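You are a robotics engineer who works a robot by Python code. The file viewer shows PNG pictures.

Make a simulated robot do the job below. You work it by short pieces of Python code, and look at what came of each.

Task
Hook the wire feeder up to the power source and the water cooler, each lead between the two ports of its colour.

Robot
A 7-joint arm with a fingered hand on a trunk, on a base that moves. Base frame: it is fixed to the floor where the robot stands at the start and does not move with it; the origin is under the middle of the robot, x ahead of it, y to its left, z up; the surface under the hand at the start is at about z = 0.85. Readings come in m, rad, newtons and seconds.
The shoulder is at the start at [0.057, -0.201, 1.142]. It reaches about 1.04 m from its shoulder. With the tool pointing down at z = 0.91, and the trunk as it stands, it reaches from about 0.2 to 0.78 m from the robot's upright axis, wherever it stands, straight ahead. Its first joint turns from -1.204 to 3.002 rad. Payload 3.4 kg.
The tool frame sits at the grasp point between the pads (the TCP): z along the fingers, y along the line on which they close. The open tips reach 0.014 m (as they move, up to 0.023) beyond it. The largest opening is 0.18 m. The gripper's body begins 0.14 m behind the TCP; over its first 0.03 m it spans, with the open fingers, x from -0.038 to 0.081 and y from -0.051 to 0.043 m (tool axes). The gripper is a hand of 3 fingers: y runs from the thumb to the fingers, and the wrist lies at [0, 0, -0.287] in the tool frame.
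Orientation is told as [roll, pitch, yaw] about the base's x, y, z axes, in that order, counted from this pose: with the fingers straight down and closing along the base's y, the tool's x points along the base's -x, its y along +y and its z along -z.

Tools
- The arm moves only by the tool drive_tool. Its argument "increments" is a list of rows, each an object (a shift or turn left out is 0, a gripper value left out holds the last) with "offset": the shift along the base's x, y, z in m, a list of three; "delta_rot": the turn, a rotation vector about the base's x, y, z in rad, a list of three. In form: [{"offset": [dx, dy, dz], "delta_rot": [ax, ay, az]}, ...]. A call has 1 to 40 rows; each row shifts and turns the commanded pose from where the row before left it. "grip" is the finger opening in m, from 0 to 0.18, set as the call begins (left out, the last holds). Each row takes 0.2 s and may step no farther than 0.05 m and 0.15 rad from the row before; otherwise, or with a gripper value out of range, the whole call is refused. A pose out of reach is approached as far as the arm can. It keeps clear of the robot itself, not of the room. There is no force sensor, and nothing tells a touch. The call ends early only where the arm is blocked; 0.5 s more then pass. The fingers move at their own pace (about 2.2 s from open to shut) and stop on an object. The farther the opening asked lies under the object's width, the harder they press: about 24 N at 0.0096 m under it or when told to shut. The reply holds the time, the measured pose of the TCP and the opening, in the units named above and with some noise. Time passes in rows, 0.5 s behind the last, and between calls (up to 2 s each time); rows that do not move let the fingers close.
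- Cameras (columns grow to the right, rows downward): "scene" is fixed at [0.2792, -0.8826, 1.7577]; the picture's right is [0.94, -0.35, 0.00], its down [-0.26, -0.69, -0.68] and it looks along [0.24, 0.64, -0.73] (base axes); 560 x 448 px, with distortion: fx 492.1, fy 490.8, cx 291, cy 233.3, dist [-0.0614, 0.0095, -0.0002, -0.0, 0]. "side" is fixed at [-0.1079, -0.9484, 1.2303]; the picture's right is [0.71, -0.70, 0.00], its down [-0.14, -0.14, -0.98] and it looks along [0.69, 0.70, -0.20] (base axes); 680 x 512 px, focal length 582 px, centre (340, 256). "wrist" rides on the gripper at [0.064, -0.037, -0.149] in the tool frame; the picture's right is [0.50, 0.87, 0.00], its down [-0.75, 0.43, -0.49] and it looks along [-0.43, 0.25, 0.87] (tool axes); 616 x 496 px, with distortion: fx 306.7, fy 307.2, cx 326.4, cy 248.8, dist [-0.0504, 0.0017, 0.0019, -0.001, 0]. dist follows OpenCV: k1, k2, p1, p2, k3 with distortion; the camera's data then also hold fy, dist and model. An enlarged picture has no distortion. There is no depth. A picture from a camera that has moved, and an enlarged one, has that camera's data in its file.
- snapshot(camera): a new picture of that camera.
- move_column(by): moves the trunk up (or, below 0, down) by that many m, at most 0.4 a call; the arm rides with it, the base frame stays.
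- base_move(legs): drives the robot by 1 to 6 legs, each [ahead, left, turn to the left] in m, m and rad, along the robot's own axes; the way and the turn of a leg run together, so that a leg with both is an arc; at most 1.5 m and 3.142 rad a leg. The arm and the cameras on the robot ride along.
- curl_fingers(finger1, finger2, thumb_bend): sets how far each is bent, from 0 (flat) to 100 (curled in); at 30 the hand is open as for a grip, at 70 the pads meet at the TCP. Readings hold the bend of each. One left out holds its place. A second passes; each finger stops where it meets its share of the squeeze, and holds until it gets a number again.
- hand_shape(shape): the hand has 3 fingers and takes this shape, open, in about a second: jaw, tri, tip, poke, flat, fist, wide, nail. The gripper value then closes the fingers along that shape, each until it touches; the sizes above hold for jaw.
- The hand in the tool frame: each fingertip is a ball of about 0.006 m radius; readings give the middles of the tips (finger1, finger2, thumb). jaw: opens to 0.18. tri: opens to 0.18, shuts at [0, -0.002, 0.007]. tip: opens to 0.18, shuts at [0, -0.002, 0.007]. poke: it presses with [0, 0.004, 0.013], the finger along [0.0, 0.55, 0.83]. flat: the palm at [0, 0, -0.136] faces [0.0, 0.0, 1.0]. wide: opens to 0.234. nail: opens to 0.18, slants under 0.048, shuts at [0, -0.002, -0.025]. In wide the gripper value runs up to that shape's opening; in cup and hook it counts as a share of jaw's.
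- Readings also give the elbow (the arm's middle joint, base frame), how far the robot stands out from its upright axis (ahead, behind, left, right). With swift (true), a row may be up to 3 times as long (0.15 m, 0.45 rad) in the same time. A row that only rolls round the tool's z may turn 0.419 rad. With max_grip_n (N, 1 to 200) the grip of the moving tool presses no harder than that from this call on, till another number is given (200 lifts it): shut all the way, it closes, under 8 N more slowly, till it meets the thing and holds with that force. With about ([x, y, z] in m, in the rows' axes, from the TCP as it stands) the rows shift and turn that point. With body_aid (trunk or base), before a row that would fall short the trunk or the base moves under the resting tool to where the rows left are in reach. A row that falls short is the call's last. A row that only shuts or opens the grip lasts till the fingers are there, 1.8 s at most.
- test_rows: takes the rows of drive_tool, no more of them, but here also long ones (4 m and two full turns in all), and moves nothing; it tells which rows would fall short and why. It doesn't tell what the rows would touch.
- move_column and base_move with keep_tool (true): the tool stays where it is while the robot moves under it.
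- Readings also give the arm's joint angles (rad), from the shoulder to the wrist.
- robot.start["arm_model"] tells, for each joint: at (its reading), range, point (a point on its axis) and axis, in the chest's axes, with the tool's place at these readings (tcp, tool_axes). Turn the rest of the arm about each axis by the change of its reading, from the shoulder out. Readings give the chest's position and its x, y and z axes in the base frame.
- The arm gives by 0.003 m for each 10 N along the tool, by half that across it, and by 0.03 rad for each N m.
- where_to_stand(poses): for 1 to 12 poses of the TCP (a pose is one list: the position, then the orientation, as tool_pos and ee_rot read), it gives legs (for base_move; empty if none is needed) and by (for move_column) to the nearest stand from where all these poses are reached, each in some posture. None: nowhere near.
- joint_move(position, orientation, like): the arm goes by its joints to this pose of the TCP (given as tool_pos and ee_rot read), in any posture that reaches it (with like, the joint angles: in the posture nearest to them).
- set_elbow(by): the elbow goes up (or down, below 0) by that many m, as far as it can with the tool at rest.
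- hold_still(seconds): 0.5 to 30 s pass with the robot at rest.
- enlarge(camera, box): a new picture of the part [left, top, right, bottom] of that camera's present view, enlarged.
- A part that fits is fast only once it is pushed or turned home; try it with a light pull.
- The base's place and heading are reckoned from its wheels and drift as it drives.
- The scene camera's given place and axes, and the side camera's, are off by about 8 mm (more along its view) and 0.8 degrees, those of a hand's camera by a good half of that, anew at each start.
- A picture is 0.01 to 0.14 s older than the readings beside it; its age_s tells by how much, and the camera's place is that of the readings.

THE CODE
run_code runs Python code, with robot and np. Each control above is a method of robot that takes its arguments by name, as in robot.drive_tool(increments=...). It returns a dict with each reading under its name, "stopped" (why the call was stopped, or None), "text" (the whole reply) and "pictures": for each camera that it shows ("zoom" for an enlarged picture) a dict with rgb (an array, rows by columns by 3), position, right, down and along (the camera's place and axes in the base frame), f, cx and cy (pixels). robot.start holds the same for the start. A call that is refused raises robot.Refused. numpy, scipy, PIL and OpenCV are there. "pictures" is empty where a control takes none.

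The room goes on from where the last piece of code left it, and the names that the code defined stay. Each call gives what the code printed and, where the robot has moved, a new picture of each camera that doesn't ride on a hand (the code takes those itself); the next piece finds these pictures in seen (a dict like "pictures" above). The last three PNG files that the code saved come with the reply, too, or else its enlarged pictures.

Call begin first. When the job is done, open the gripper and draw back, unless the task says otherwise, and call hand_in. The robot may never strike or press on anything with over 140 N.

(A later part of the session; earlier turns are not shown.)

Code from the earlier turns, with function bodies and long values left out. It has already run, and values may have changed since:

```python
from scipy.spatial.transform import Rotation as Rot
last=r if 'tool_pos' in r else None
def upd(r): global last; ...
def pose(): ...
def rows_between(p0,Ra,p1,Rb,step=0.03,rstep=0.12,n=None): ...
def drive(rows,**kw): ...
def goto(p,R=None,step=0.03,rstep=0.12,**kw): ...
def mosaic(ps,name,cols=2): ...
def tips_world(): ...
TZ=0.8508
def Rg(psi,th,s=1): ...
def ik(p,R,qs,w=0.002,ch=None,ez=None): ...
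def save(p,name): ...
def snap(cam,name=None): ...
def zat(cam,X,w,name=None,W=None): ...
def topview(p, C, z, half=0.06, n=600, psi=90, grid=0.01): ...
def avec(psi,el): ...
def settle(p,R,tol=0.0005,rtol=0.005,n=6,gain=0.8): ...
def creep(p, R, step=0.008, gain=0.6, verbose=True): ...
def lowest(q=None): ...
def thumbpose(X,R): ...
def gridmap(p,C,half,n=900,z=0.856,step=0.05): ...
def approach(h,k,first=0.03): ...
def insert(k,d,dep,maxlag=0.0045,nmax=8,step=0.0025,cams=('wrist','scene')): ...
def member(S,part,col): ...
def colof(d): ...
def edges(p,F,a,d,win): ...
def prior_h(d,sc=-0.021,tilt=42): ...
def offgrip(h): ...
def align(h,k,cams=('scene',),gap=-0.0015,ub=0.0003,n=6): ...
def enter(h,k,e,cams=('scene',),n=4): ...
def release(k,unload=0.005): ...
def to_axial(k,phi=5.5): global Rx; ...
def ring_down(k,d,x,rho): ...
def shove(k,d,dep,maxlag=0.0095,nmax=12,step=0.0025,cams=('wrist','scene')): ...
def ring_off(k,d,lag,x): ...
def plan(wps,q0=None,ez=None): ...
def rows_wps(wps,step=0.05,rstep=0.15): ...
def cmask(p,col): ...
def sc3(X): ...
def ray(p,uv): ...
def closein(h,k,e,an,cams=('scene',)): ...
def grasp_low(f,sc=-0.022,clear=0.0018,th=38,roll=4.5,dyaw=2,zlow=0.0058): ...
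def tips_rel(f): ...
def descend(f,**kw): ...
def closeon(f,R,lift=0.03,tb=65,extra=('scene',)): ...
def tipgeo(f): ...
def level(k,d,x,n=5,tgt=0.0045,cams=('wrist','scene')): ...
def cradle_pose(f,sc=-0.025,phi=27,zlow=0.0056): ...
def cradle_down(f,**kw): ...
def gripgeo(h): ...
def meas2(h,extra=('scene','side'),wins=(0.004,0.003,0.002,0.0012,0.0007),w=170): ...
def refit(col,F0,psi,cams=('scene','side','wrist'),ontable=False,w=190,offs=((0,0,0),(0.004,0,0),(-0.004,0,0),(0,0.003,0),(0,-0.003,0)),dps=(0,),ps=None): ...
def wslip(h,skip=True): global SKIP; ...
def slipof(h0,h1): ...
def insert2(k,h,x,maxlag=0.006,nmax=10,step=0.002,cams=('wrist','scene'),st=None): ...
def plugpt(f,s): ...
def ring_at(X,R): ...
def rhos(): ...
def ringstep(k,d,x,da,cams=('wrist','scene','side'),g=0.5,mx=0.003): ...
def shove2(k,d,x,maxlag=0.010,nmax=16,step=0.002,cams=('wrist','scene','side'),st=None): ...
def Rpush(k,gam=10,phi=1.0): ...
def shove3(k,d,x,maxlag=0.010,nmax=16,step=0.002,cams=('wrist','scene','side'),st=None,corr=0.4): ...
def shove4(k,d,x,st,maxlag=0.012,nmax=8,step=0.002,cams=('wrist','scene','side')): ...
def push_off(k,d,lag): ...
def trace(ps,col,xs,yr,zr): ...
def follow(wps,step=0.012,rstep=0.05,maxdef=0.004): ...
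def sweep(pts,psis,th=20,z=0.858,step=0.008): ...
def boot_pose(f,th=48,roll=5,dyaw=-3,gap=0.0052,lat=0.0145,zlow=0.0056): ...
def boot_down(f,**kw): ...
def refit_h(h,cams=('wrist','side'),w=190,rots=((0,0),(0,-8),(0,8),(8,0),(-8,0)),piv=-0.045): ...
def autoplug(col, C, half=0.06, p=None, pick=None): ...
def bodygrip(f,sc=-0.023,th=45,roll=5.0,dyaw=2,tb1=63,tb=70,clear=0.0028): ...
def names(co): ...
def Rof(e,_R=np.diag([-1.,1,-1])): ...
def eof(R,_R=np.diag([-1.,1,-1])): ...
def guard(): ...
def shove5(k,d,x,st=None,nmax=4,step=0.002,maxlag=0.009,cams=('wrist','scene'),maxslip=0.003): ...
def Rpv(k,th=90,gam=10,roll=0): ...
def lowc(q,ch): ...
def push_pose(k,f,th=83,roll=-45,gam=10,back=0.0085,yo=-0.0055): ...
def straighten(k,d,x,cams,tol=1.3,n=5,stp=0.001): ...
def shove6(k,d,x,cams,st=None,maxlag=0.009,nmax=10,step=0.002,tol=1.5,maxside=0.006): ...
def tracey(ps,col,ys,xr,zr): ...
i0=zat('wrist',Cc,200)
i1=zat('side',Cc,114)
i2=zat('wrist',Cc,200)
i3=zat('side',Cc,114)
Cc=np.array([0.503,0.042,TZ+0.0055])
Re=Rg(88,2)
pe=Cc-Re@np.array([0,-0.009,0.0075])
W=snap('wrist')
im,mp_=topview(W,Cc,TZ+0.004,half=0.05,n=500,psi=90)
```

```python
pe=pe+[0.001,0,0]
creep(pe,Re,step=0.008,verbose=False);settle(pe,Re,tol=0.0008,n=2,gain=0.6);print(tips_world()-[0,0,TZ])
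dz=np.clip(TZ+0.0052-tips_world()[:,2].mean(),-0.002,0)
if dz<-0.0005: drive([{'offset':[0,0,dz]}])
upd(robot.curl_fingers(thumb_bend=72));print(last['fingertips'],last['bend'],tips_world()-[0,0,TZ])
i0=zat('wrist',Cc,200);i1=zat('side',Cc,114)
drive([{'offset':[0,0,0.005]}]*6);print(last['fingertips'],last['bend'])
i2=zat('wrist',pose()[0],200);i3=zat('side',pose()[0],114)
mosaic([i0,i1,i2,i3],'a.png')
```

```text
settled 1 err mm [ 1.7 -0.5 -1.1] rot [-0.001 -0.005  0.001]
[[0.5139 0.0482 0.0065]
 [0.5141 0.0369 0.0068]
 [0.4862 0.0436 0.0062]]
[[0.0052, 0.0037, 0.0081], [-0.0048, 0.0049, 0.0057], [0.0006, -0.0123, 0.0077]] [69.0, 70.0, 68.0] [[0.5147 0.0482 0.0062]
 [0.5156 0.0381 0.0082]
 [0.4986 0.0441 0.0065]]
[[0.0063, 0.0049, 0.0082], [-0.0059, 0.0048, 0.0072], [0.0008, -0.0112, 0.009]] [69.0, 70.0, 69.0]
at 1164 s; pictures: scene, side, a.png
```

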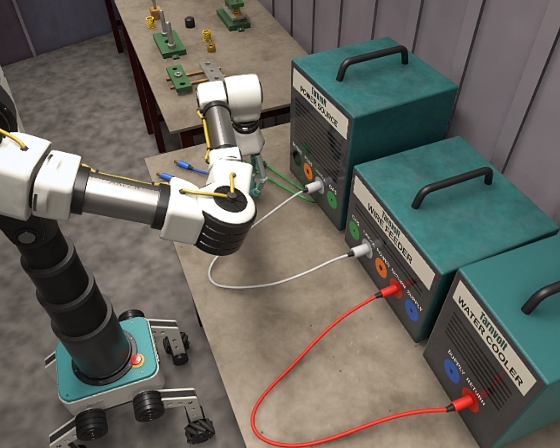

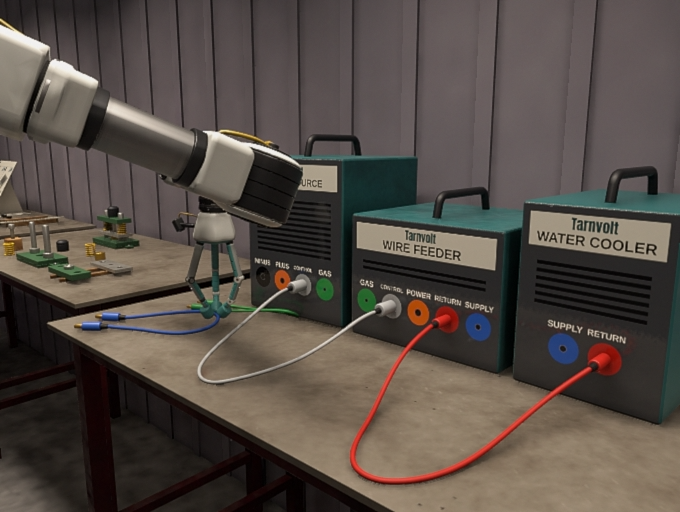

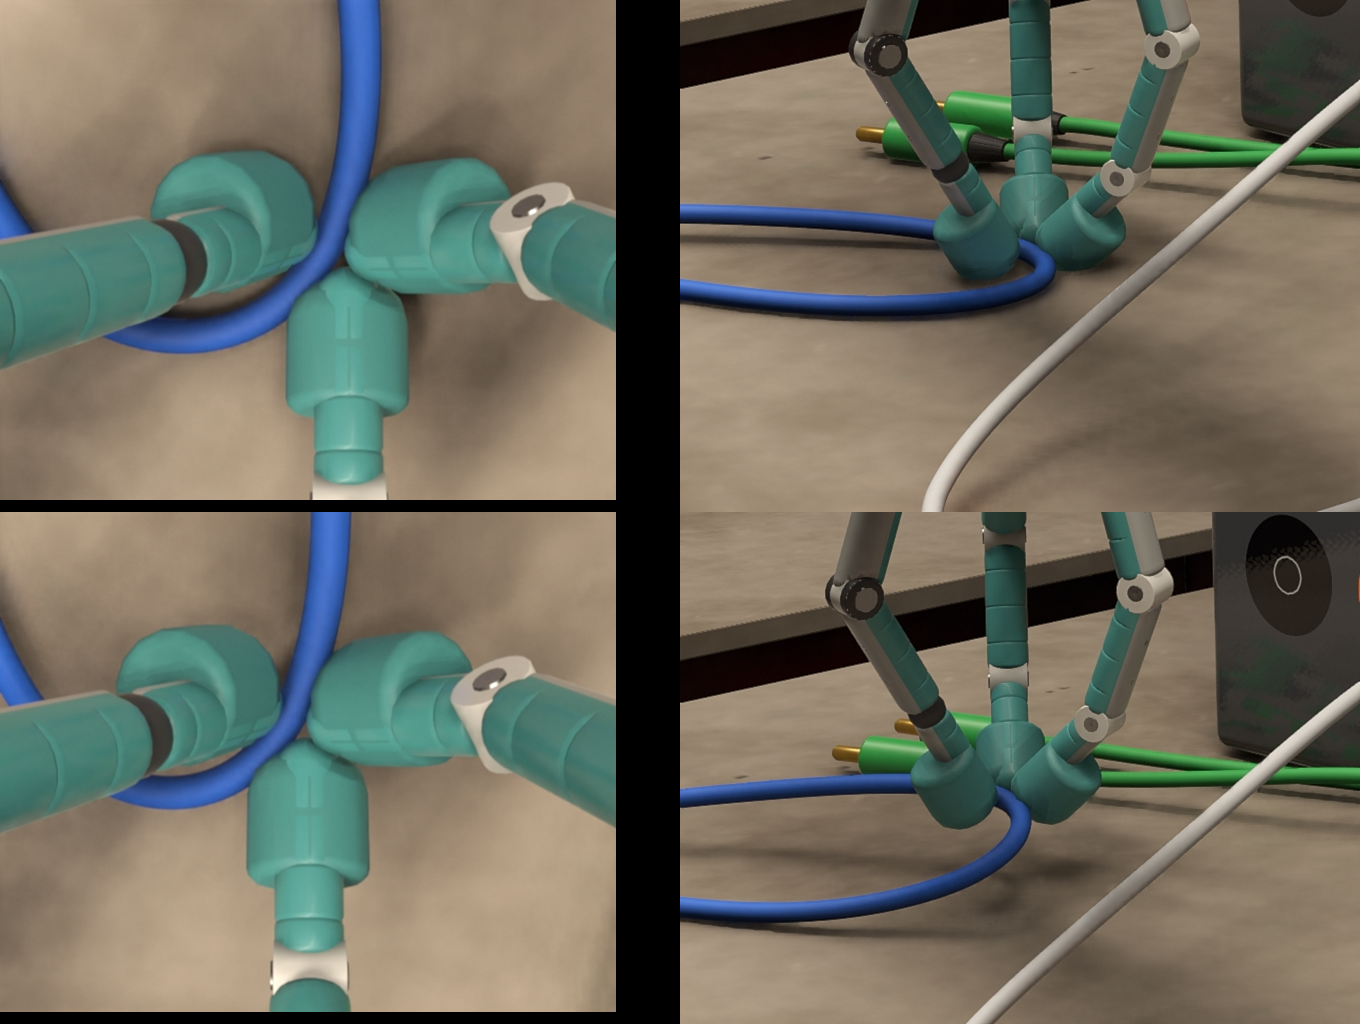

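```python
def Rt_(psi,tilt,az=0):
    ax=np.array([np.sin(np.radians(az)),-np.cos(np.radians(az)),0]);return Rot.from_rotvec(np.radians(tilt)*ax).as_matrix()@Rg(psi,0)
def rowsR(wps,step=0.1,rstep=0.3):
    pa,Ra_=pose();rows=[]
    for p_,R_ in wps: rows+=rows_between(pa,Ra_,np.array(p_),R_,step,rstep);pa,Ra_=np.array(p_),R_
    return rows
def followR(wps,step=0.012,rstep=0.05,maxdef=0.005):
    ft0=np.array(last['fingertips'])
    for p_,R_ in wps:
        r=goto(p_,R_,step=step,rstep=rstep);df=np.abs(np.array(last['fingertips'])-ft0).max();print('   finger give %.1f'%(df*1e3),np.round(last['joint angles'],2),lowest())
        if df>maxdef or r['stopped'] or 'out of reach' in r['text']: return False
    return True
wpsB=[([0.51,0.04,1.0],Rt_(85,8,20)),([0.50,0.04,1.15],Rt_(80,18,20)),([0.49,0.03,1.31],Rt_(75,28,20)),([0.49,-0.15,1.31],Rt_(45,30,0)),([0.50,-0.35,1.31],Rt_(5,30,-15)),([0.52,-0.52,1.31],Rt_(-35,28,-25)),([0.62,-0.53,1.31],Rt_(-42,25,-25)),
      ([0.60,-0.535,1.17],Rt_(-42,20,-25)),([0.50,-0.54,1.11],Rt_(-42,14,-25)),([0.41,-0.545,1.0],Rt_(-42,8,-25)),([0.365,-0.55,0.875],Rt_(-42,3,-25))]
print(robot.test_rows(increments=rowsR(wpsB))['text'])
q_=np.array(last['joint angles'])
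for p_,R_ in wpsB:
    q_,e_,pts=ik(np.array(p_),R_,q_);print(p_,q_.round(2),'%.3f'%e_,pts[3].round(2))
```

```text
every row is in reach
fingertips at the last pose, as now bent (base frame): [[0.365, -0.559, 0.867], [0.356, -0.551, 0.867], [0.371, -0.543, 0.866]]
[0.51, 0.04, 1.0] [ 1.28  0.4  -1.37  2.02  1.22 -1.71  1.63] 0.000 [ 0.37 -0.32  1.21]
[0.5, 0.04, 1.15] [ 1.46  0.42 -1.19  2.18  1.35 -1.84  1.84] 0.000 [ 0.38 -0.33  1.28]
[0.49, 0.03, 1.31] [ 1.69  0.41 -1.    2.18  1.51 -1.94  1.96] 0.000 [ 0.38 -0.33  1.37]
[0.49, -0.15, 1.31] [ 1.69  0.81 -0.95  2.35  1.58 -1.99  2.25] 0.000 [ 0.3  -0.46  1.37]
[0.5, -0.35, 1.31] [ 1.62  1.21 -0.91  2.28  1.52 -1.95  2.45] 0.000 [ 0.18 -0.55  1.34]
[0.52, -0.52, 1.31] [ 1.58  1.35 -0.93  1.97  1.39 -1.9   2.67] 0.000 [ 0.13 -0.57  1.34]
[0.62, -0.53, 1.31] [ 1.64  1.09 -1.02  1.58  1.24 -1.89  2.64] 0.000 [ 0.22 -0.53  1.35]
[0.6, -0.535, 1.17] [ 1.41  1.24 -1.09  1.72  1.29 -1.68  2.71] 0.000 [ 0.17 -0.56  1.31]
[0.5, -0.54, 1.11] [ 1.33  1.49 -1.14  1.97  1.43 -1.59  2.76] 0.000 [ 0.08 -0.58  1.31]
[0.41, -0.545, 1.0] [ 1.19  1.69 -1.33  2.11  1.42 -1.34  2.76] 0.000 [ 0.01 -0.59  1.33]
[0.365, -0.55, 0.875] [ 1.04  1.66 -1.52  2.04  1.33 -1.09  2.76] 0.000 [ 0.02 -0.59  1.32]
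at 1164 s; pictures: scene, side
```

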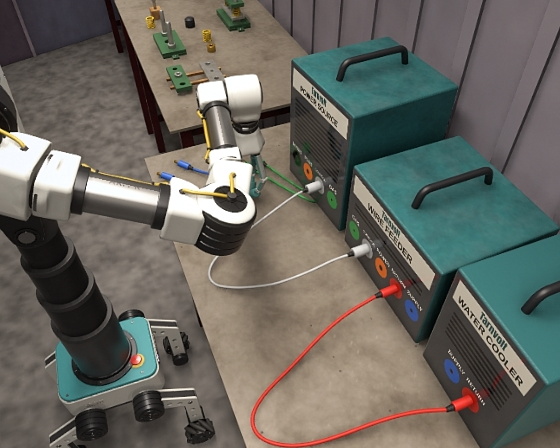

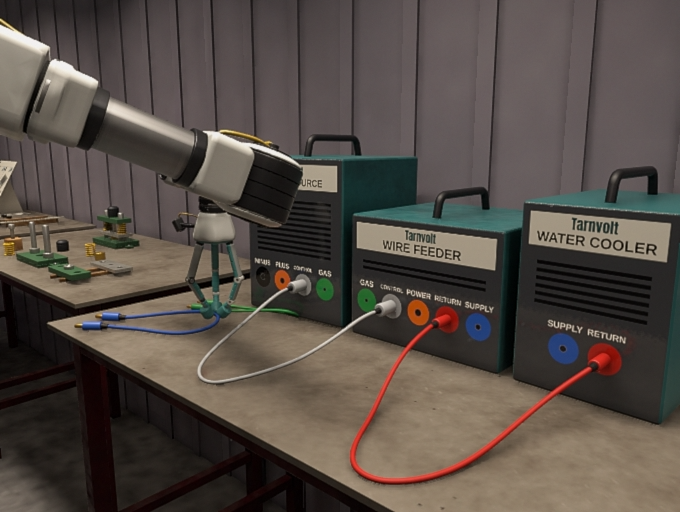

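```python
ok=followR(wpsB[:2]);print(last['fingertips'])
i0=snap('wrist');i1=snap('side')
mosaic([i0,zat('wrist',pose()[0],200)],'a.png')
```

```text
at [0.5108 0.0397 0.9998] err [ 0.0008 -0.0003 -0.0002] rot err 0.009 open 0.0026
   finger give 0.0 [ 1.29  0.39 -1.37  2.03  1.22 -1.72  1.65] {'elbow': 0.27, 'wrist': 0.366, 'fore': 0.372}
at [0.4982 0.0394 1.15  ] err [-0.0018 -0.0006  0.    ] rot err 0.002 open 0.0
   finger give 3.3 [ 1.57  0.45 -1.3   2.19  1.41 -1.74  1.87] {'elbow': 0.376, 'wrist': 0.504, 'fore': 0.499}
[[0.0056, 0.0042, 0.0086], [-0.006, 0.0029, 0.007], [0.0003, -0.0079, 0.0085]]
at 1170 s; pictures: scene, side, a.png
```

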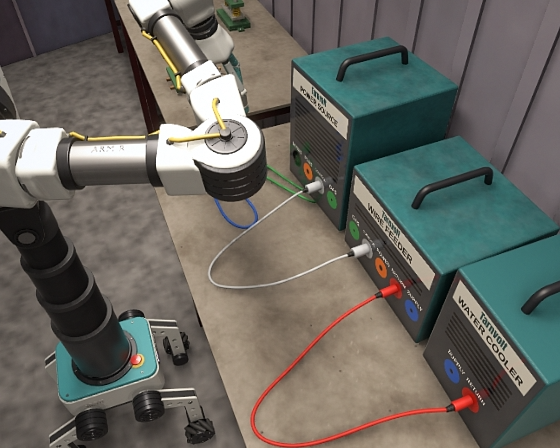

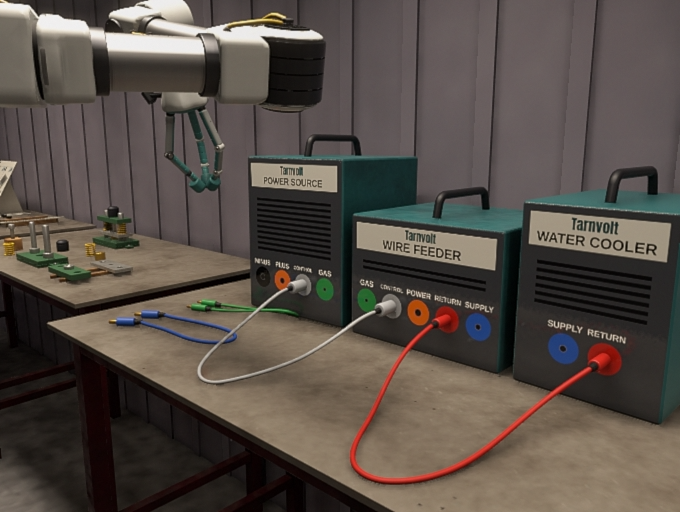

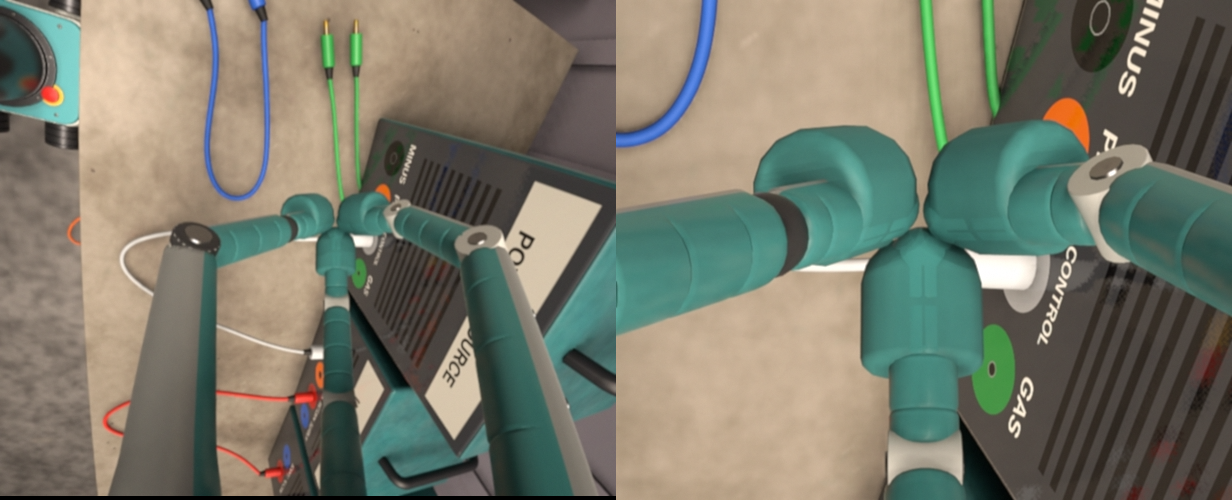

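```python
upd(robot.curl_fingers(finger1=70,finger2=70,thumb_bend=62))
goto([0.485,-0.06,0.99],Rg(30,3),step=0.04,rstep=0.15)
W=snap('wrist');save(gridmap(W,[0.48,0.0],0.2,z=0.8545),'a.png')
pw=zat('wrist',[0.5,-0.06,0.87],330);pd_=zat('side',[0.5,-0.06,0.87],170)
tr=trace([pw,pd_],'white',[0.42,0.45,0.48,0.51,0.54,0.57],(-0.14,-0.03),(0.85,0.93))
```

```text
at [ 0.4827 -0.0563  0.9904] err [-0.0023  0.0037  0.0004] rot err 0.005 open 0.0137
[ 0.42  -0.106  0.879] 9.4
[ 0.45  -0.094  0.886] 5.6
[ 0.48  -0.101  0.905] 5.6
[ 0.51  -0.106  0.924] 5.4
[ 0.54  -0.074  0.916] 11.3
[ 0.57  -0.066  0.925] 11.0
at 1173 s; pictures: scene, side, a.png
```

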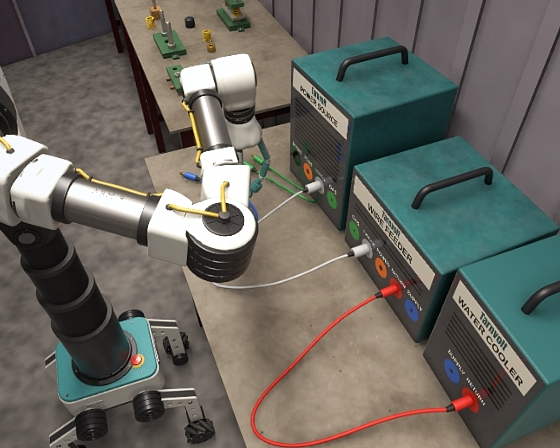

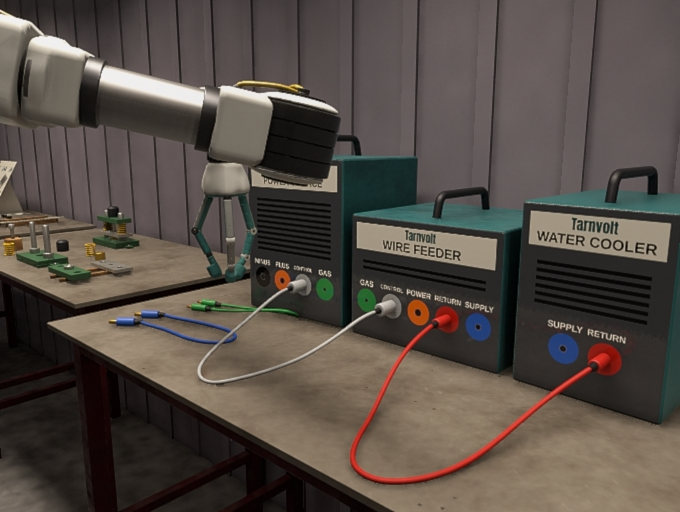

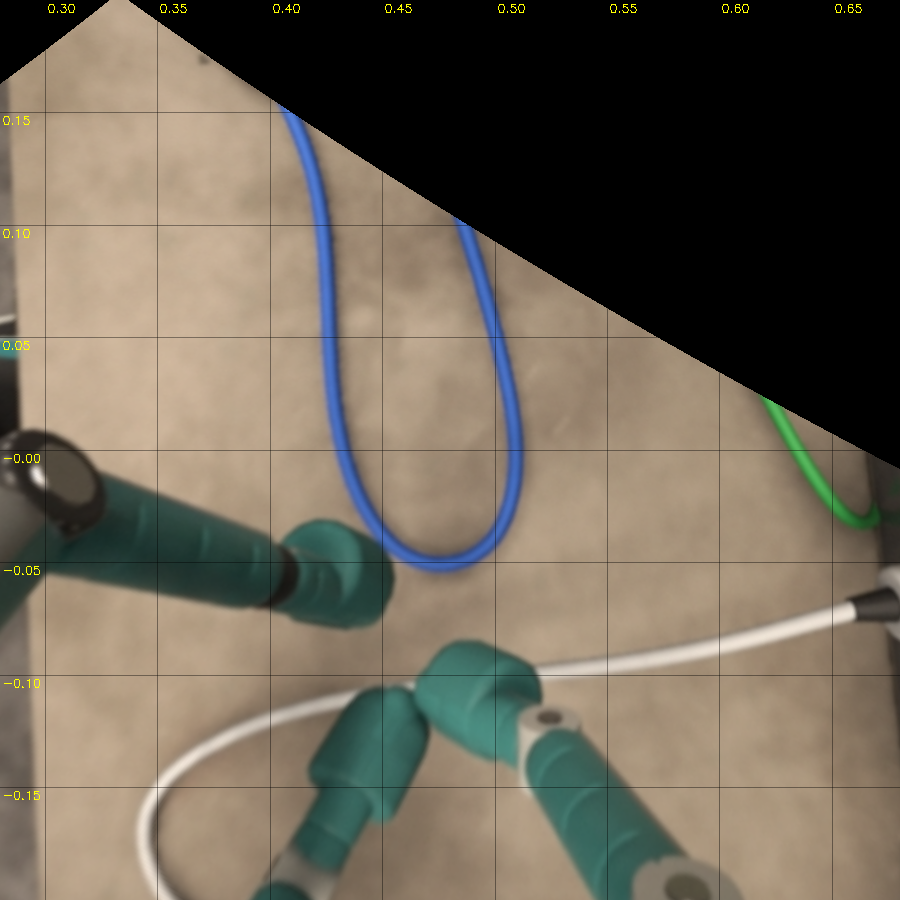

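```python
def cpinch(X,psi,th=2,tb=72):
    Cc=np.array([X[0],X[1],TZ+0.0055]);Re=Rg(psi,th);pe=Cc-Re@np.array([0,-0.0095,0.0075])
    goto(pe+[0,0,0.028],Re,step=0.02,rstep=0.12)
    creep(pe,Re,step=0.01,verbose=False);settle(pe,Re,tol=0.0008,n=2,gain=0.6)
    dz=np.clip(TZ+0.0052-tips_world()[:,2].mean(),-0.002,0)
    if dz<-0.0005: drive([{'offset':[0,0,dz]}])
    i0=zat('wrist',Cc,220)
    upd(robot.curl_fingers(thumb_bend=tb));print(last['fingertips'],last['bend'],(tips_world()-[0,0,TZ]).round(4).tolist())
    return [i0,zat('wrist',Cc,220)]
goto([0.515,-0.005,0.97],Rg(90,2),step=0.03,rstep=0.14)
ims=cpinch([0.5085,-0.008],86)
drive([{'offset':[0,0,0.008]}]*11);print(last['fingertips'])
mosaic(ims+[snap('wrist'),zat('side',[0.48,-0.03,0.91],170)],'a.png')
```

```text
at [ 0.5174 -0.0077  0.9713] err [ 0.0024 -0.0027  0.0013] rot err 0.004 open 0.0137
at [ 0.5172 -0.011   0.8914] err [-0.0008 -0.0021 -0.0004] rot err 0.003 open 0.0137
settled 1 err mm [-1.1 -0.7 -1.4] rot [-0.001  0.004  0.002]
[[0.0059, 0.0024, 0.0068], [-0.0058, 0.0035, 0.0077], [0.0, -0.0173, 0.0083]] [70.0, 70.0, 66.0] [[0.5189, -0.003, 0.0082], [0.5192, -0.0147, 0.0069], [0.4988, -0.0075, 0.0066]]
[[0.0059, 0.0024, 0.0068], [-0.0058, 0.0035, 0.0077], [0.0004, -0.0129, 0.0081]]
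at 1185 s; pictures: scene, side, a.png
```

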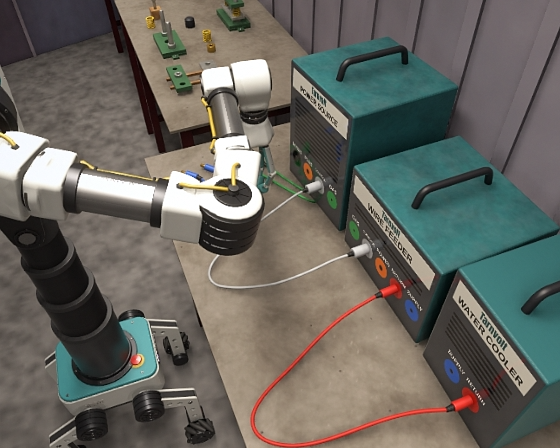

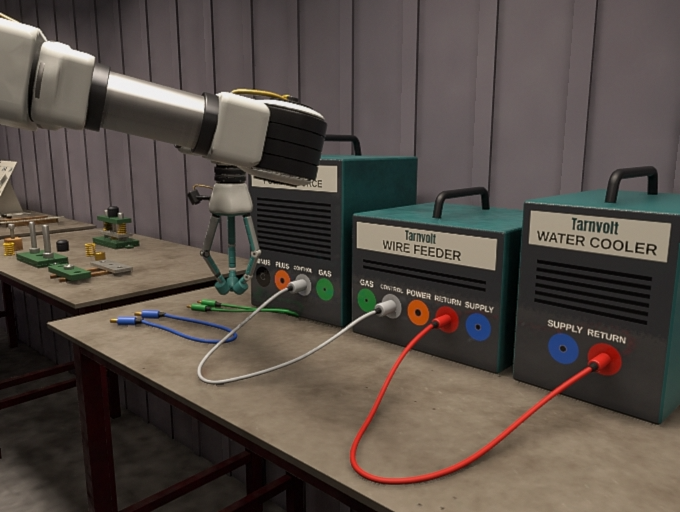

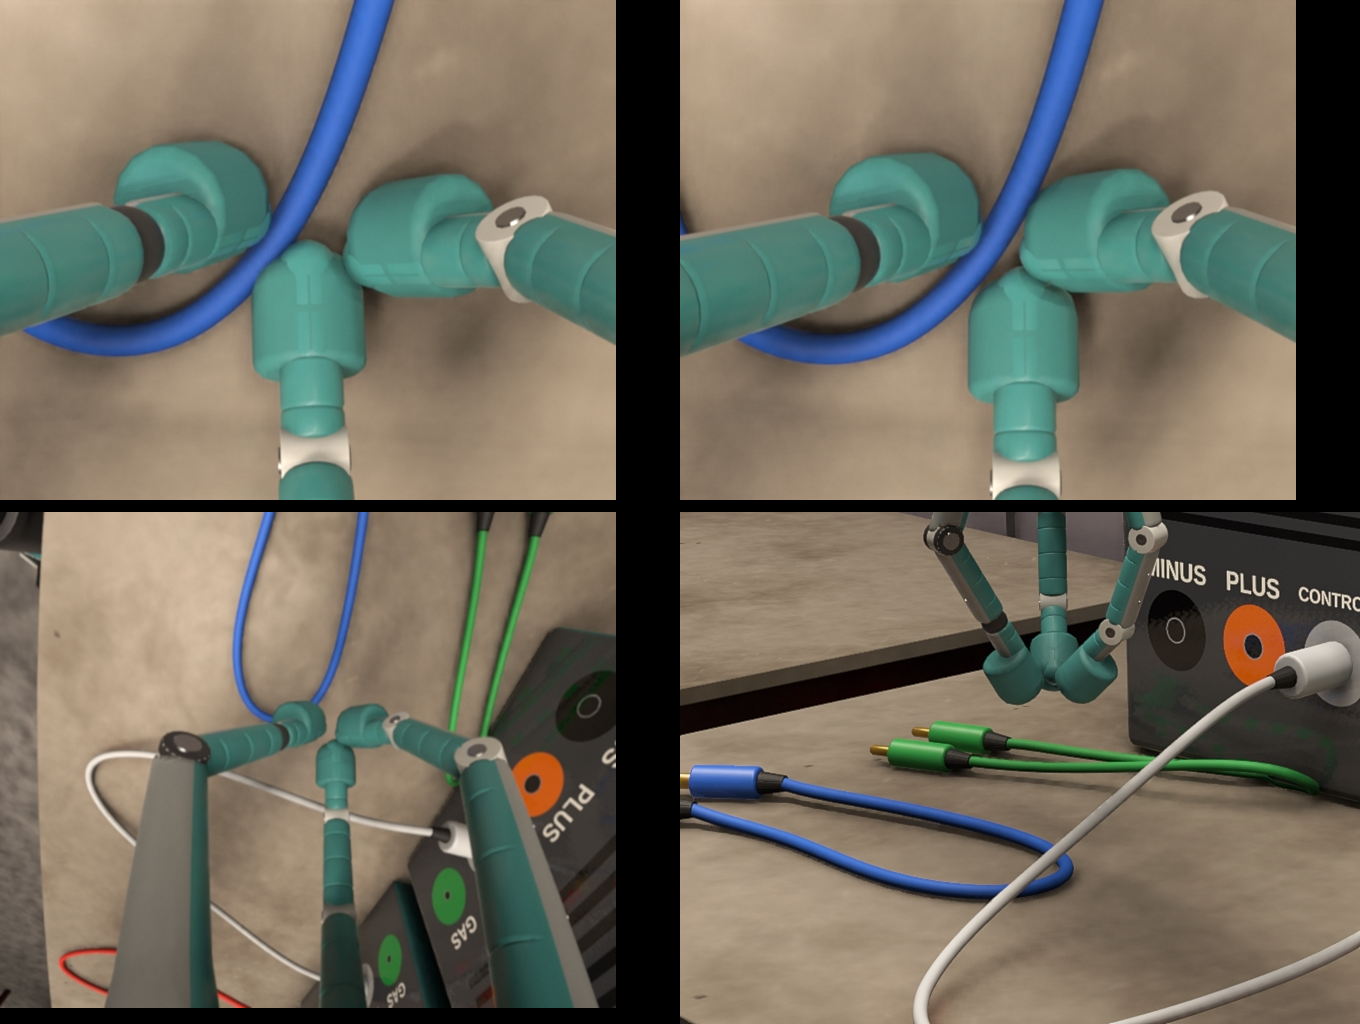

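```python
upd(robot.curl_fingers(finger1=70,finger2=70,thumb_bend=62))
W=snap('wrist');goto([0.515,-0.025,0.91],Rg(80,2),step=0.02)
W=snap('wrist');save(gridmap(W,[0.49,-0.01],0.06,z=0.8542,step=0.01,n=720),'a.png')
```

```text
at [ 0.5138 -0.0274  0.9102] err [-0.0012 -0.0024  0.0002] rot err 0.006 open 0.0129
at 1187 s; pictures: scene, side, a.png
```

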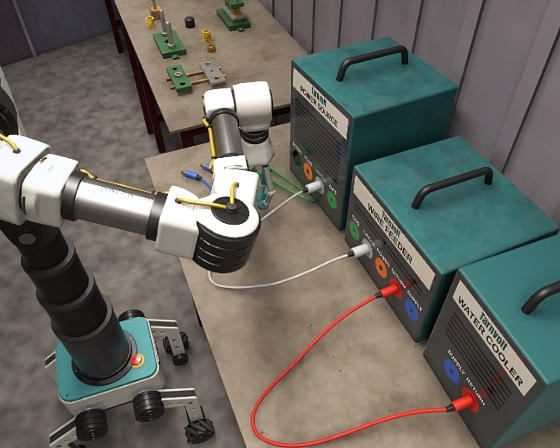

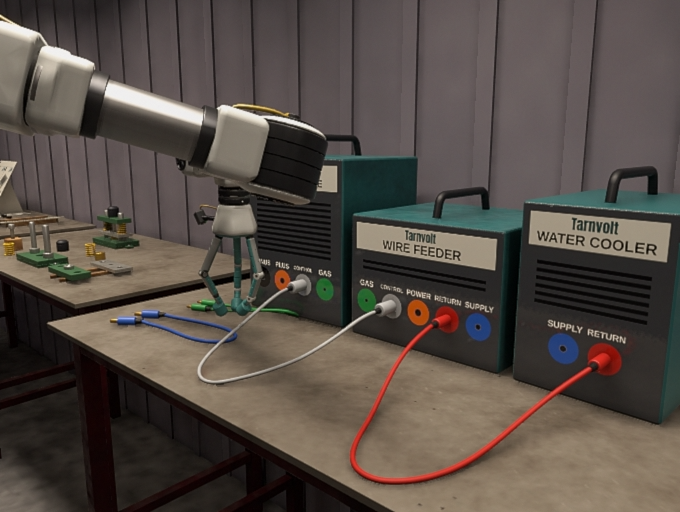

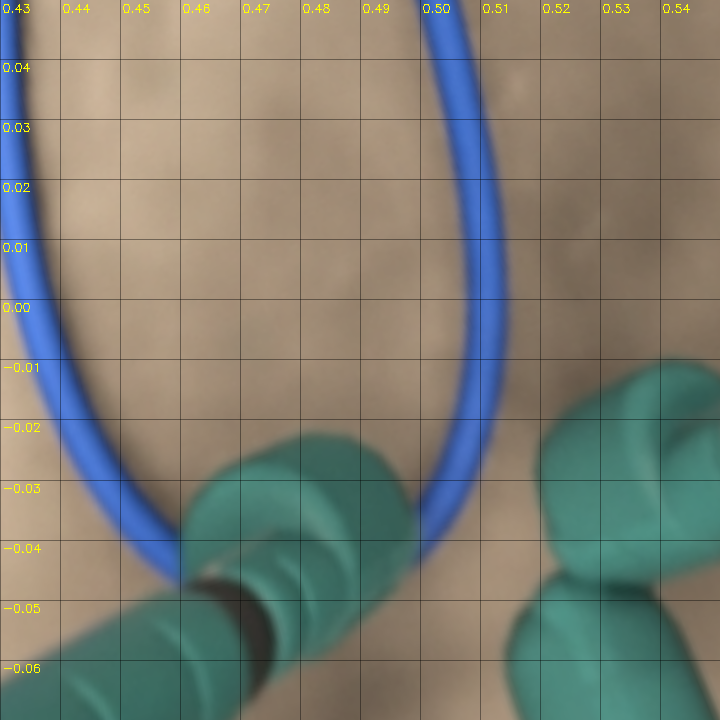

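```python
def cpinch(X,psi,th=2,tb=73,zt=0.0066,yo=-0.0085):
    Cc=np.array([X[0],X[1],TZ+zt]);Re=Rg(psi,th);pe=Cc-Re@np.array([0,yo,0.0075])
    goto(pe+[0,0,0.028],Re,step=0.02,rstep=0.12)
    creep(pe,Re,step=0.01,verbose=False);settle(pe,Re,tol=0.0008,n=2,gain=0.6)
    i0=zat('wrist',Cc,220);print((tips_world()-[0,0,TZ]).round(4).tolist())
    upd(robot.curl_fingers(thumb_bend=tb));print(last['fingertips'],last['bend'],(tips_world()-[0,0,TZ]).round(4).tolist())
    drive([{'offset':[0,0,0.001]}]);upd(robot.curl_fingers(thumb_bend=tb));print(last['fingertips'],last['bend'])
    return [i0,zat('wrist',Cc,220)]
ims=cpinch([0.5105,-0.010],82)
drive([{'offset':[0,0,0.002]}]*2);upd(robot.curl_fingers(thumb_bend=73));print(last['fingertips'],last['bend'])
drive([{'offset':[0,0,0.006]}]*4);print(last['fingertips'])
mosaic(ims+[zat('wrist',pose()[0],220),zat('side',[0.49,-0.02,0.88],114)],'a.png')
```

```text
at [ 0.5191 -0.0084  0.892 ] err [ 0.0002  0.003  -0.0009] rot err 0.011 open 0.0129
settled 1 err mm [-0.2  0.4 -0.1] rot [0.    0.002 0.001]
[[0.5223, -0.0061, 0.0076], [0.5218, -0.0178, 0.0063], [0.4945, -0.0082, 0.0078]]
[[0.005, 0.0068, 0.008], [-0.0063, 0.0069, 0.0082], [0.0, -0.0076, 0.008]] [69.0, 69.0, 70.0] [[0.5266, -0.0072, 0.0066], [0.5251, -0.0184, 0.006], [0.5116, -0.0102, 0.0064]]
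[[0.005, 0.0068, 0.008], [-0.0063, 0.0069, 0.0082], [0.0, -0.0076, 0.008]] [69.0, 69.0, 70.0]
[[0.005, 0.0068, 0.008], [-0.0063, 0.0069, 0.0082], [0.0, -0.0076, 0.008]] [69.0, 69.0, 70.0]
[[0.005, 0.0068, 0.008], [-0.0063, 0.0069, 0.0082], [0.0, -0.0076, 0.008]]
at 1198 s; pictures: scene, side, a.png
```

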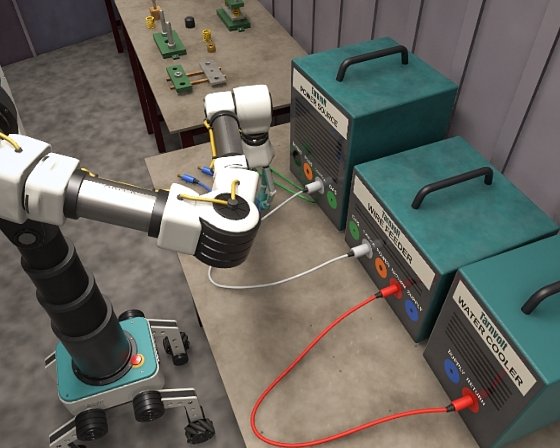

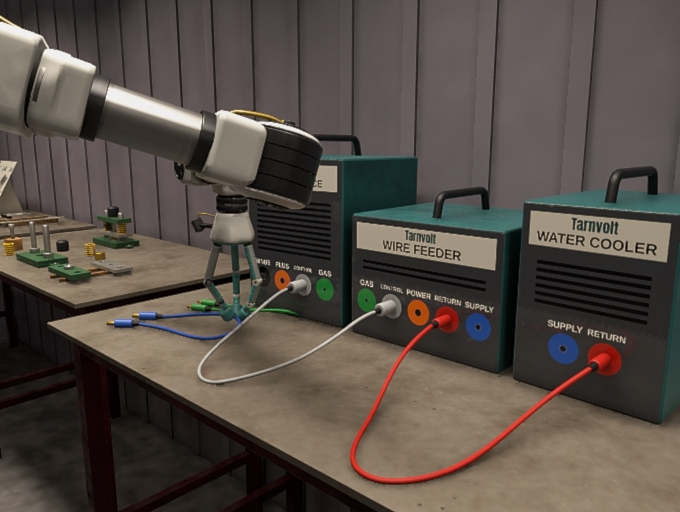

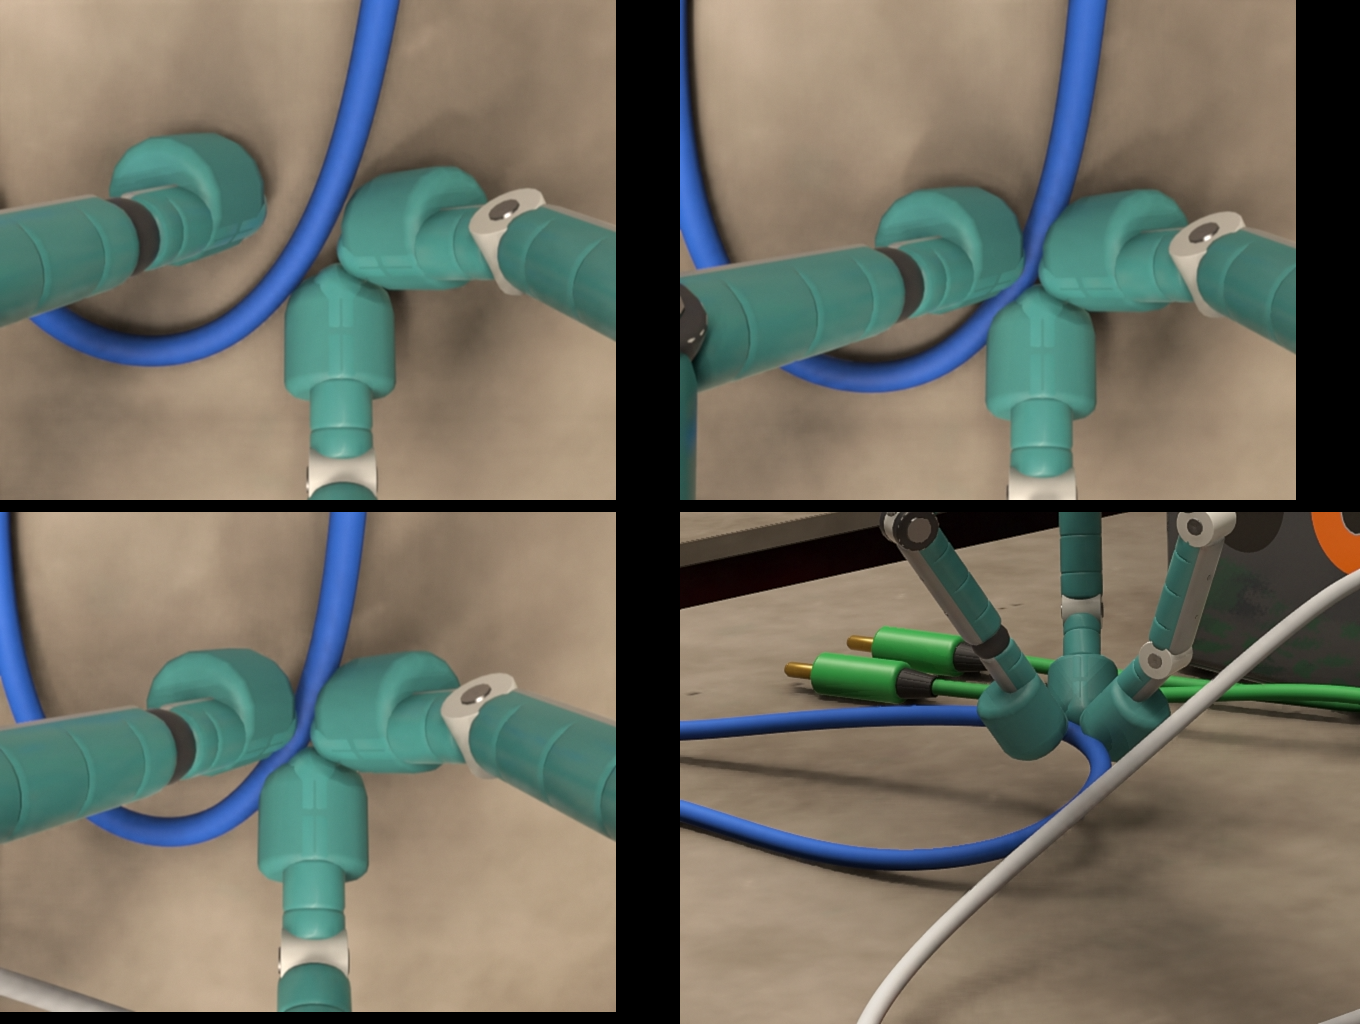

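```python
pc,Rc=pose()
Rr_=Rot.from_rotvec(-np.radians(10)*avec(np.radians(82),0)).as_matrix()@Rg(82,2)
goto([0.52,-0.03,0.955],Rr_,step=0.008);print(last['fingertips'])
mosaic([snap('wrist'),zat('side',[0.48,-0.04,0.91],170)],'a.png')
```

```text
at [ 0.519  -0.03    0.9531] err [-0.001   0.     -0.0019] rot err 0.010 open 0.0005
[[0.005, 0.0068, 0.008], [-0.0063, 0.0069, 0.0082], [0.0, -0.0076, 0.008]]
at 1200 s; pictures: scene, side, a.png
```

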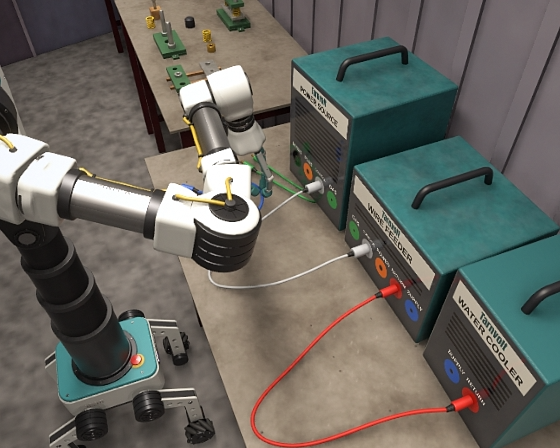

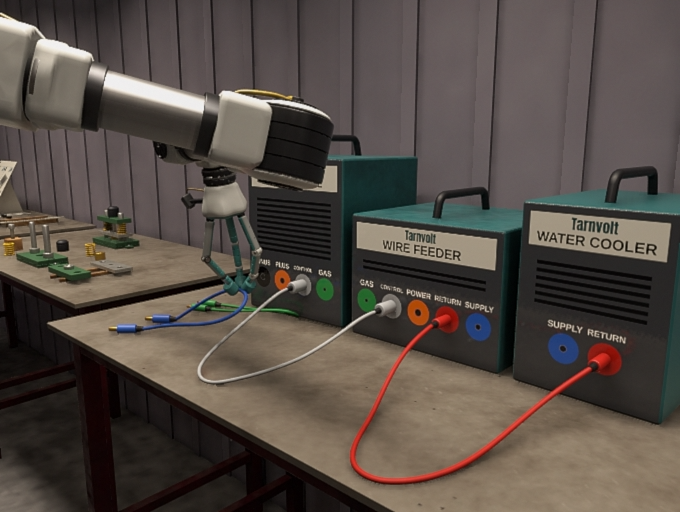

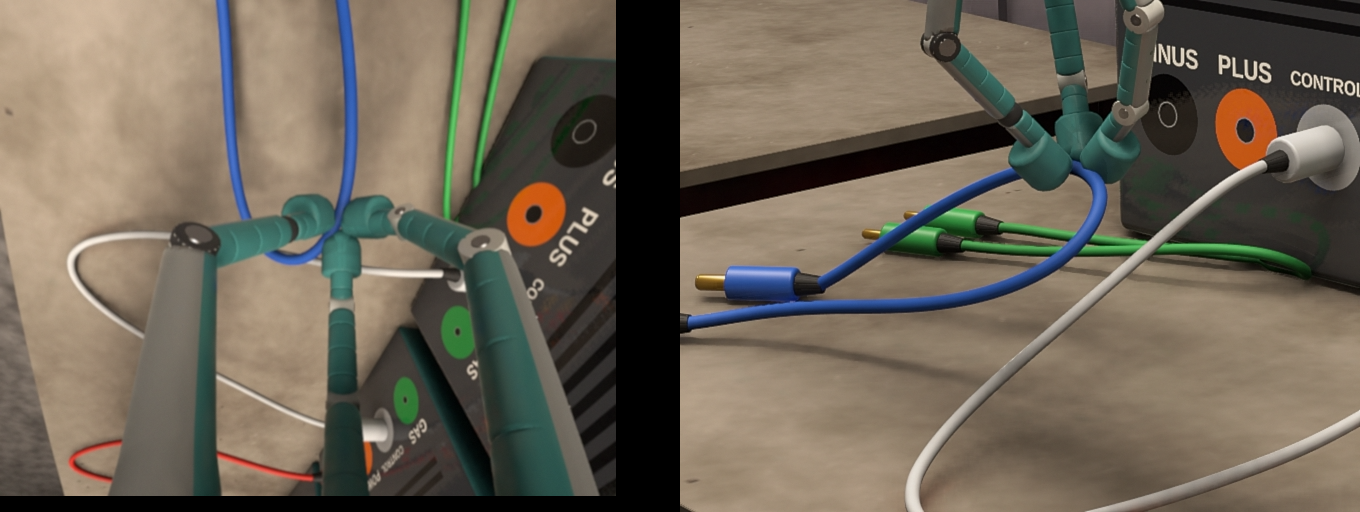

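```python
goto([0.495,-0.125,0.95],Rr_,step=0.008)
goto([0.495,-0.128,0.922],Rr_,step=0.006);print(last['fingertips'])
i0=zat('side',[0.46,-0.09,0.89],170)
upd(robot.curl_fingers(thumb_bend=63))
drive([{'offset':[0,0,0.012]}]*5)
W=snap('wrist')
mosaic([i0,zat('side',[0.46,-0.09,0.89],170),W],'a.png')
```

```text
at [ 0.4942 -0.124   0.9506] err [-0.0008  0.001   0.0006] rot err 0.004 open 0.0004
at [ 0.4954 -0.1294  0.9228] err [ 0.0004 -0.0014  0.0008] rot err 0.010 open 0.0004
[[0.005, 0.0068, 0.008], [-0.0063, 0.0069, 0.0082], [0.0, -0.0076, 0.008]]
at 1208 s; pictures: scene, side, a.png
```

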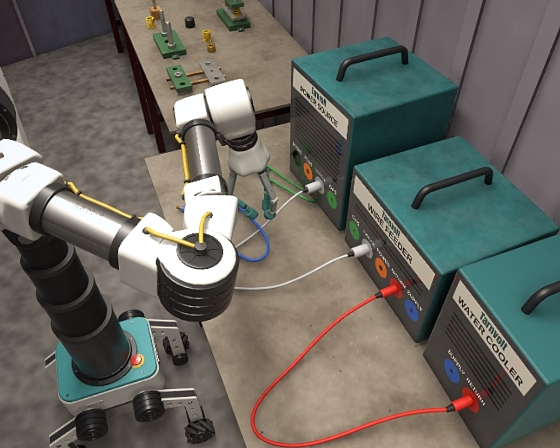

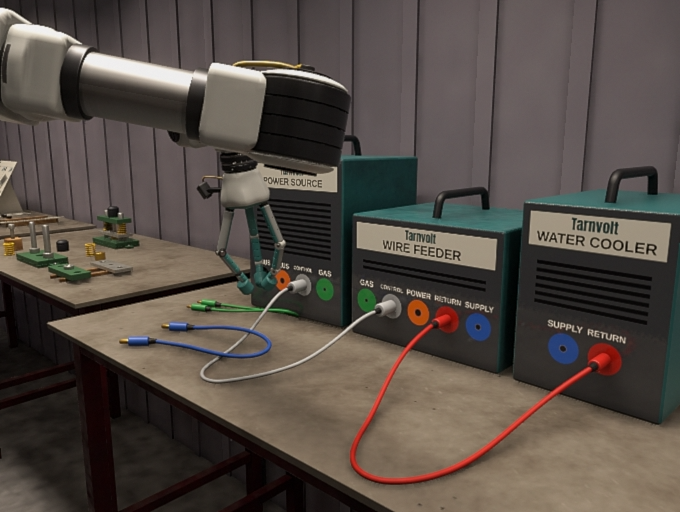

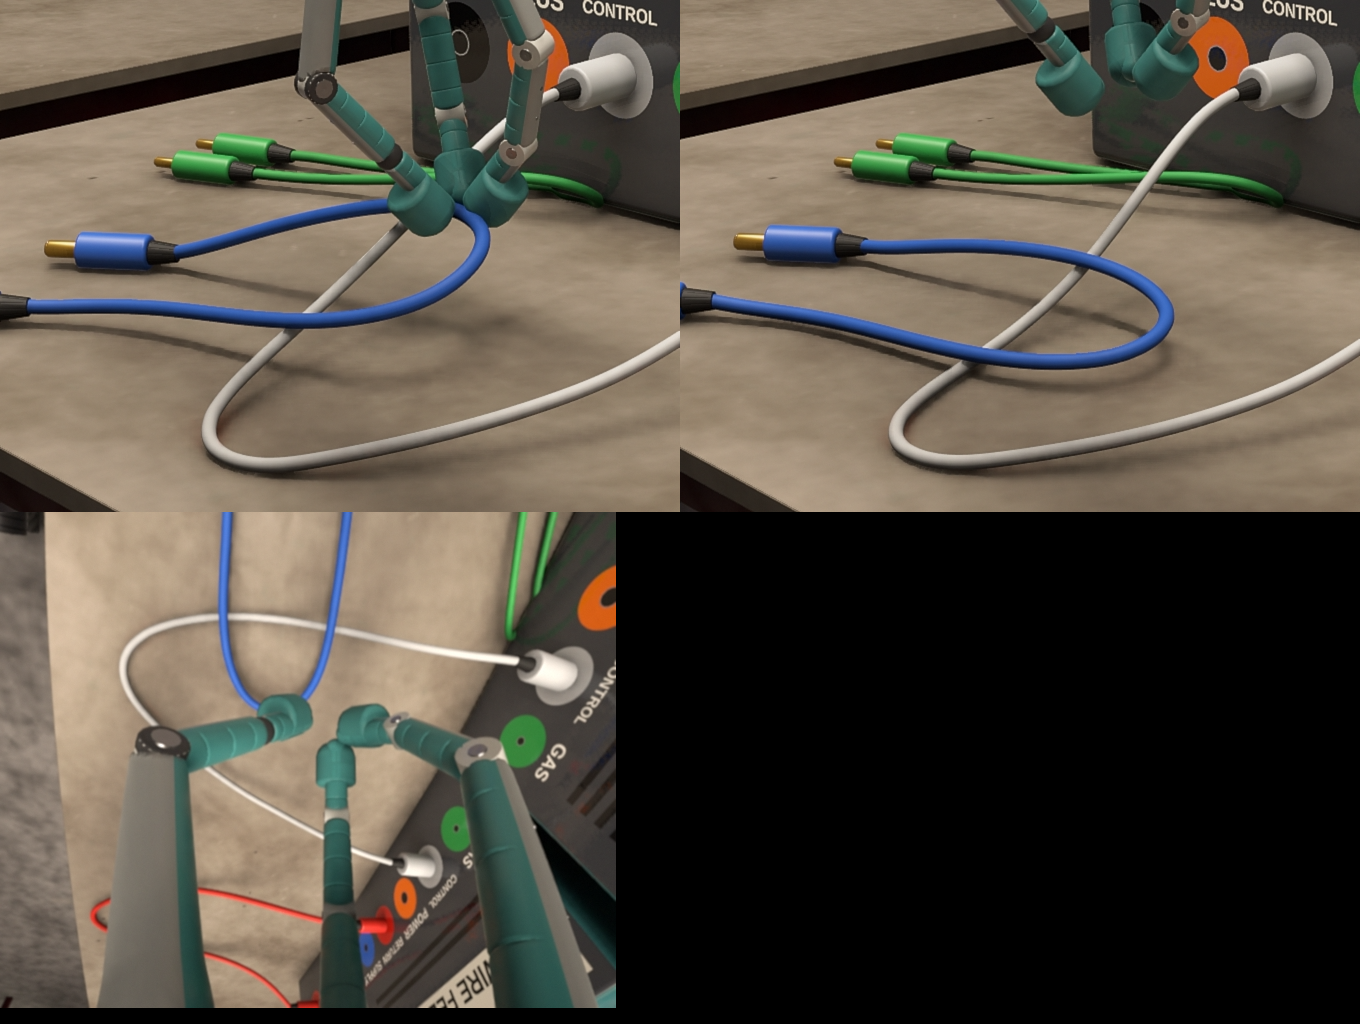

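```python
goto([0.455,-0.195,0.96],Rg(12,2),step=0.03,rstep=0.14)
pw=zat('wrist',[0.46,-0.14,0.87],230);pd_=zat('side',[0.46,-0.13,0.87],114)
tr=tracey([pw,pd_],'blue',np.arange(-0.165,-0.09,0.01),(0.465,0.51),(0.852,0.895))
tr2=trace([pw,pd_],'blue',[0.44,0.45,0.46,0.47,0.48],(-0.185,-0.145),(0.852,0.89))
W=snap('wrist');mosaic([gridmap(W,[0.46,-0.14],0.06,z=0.866,step=0.01,n=600),pd_],'a.png')
```

```text
at [ 0.4554 -0.1942  0.9592] err [ 0.0004  0.0008 -0.0008] rot err 0.004 open 0.0111
[ 0.485 -0.165  0.875] h 24.2 1.43
[ 0.493  -0.155   0.8705] h 19.7 1.3
[ 0.4985 -0.145   0.872 ] h 21.2 1.54
[ 0.5    -0.135   0.8525] h 1.7 1.63
[ 0.501  -0.125   0.8765] h 25.7 1.59
[ 0.501  -0.115   0.8775] h 26.7 1.62
[ 0.5    -0.105   0.8785] h 27.7 1.61
[ 0.4985 -0.095   0.879 ] h 28.2 1.66
[ 0.44  -0.155  0.863] 22.4
[ 0.45  -0.165  0.864] 21.9
[ 0.46  -0.17   0.866] 22.7
[ 0.47  -0.171  0.868] 23.2
[ 0.48  -0.168  0.884] 21.5
at 1210 s; pictures: scene, side, a.png
```

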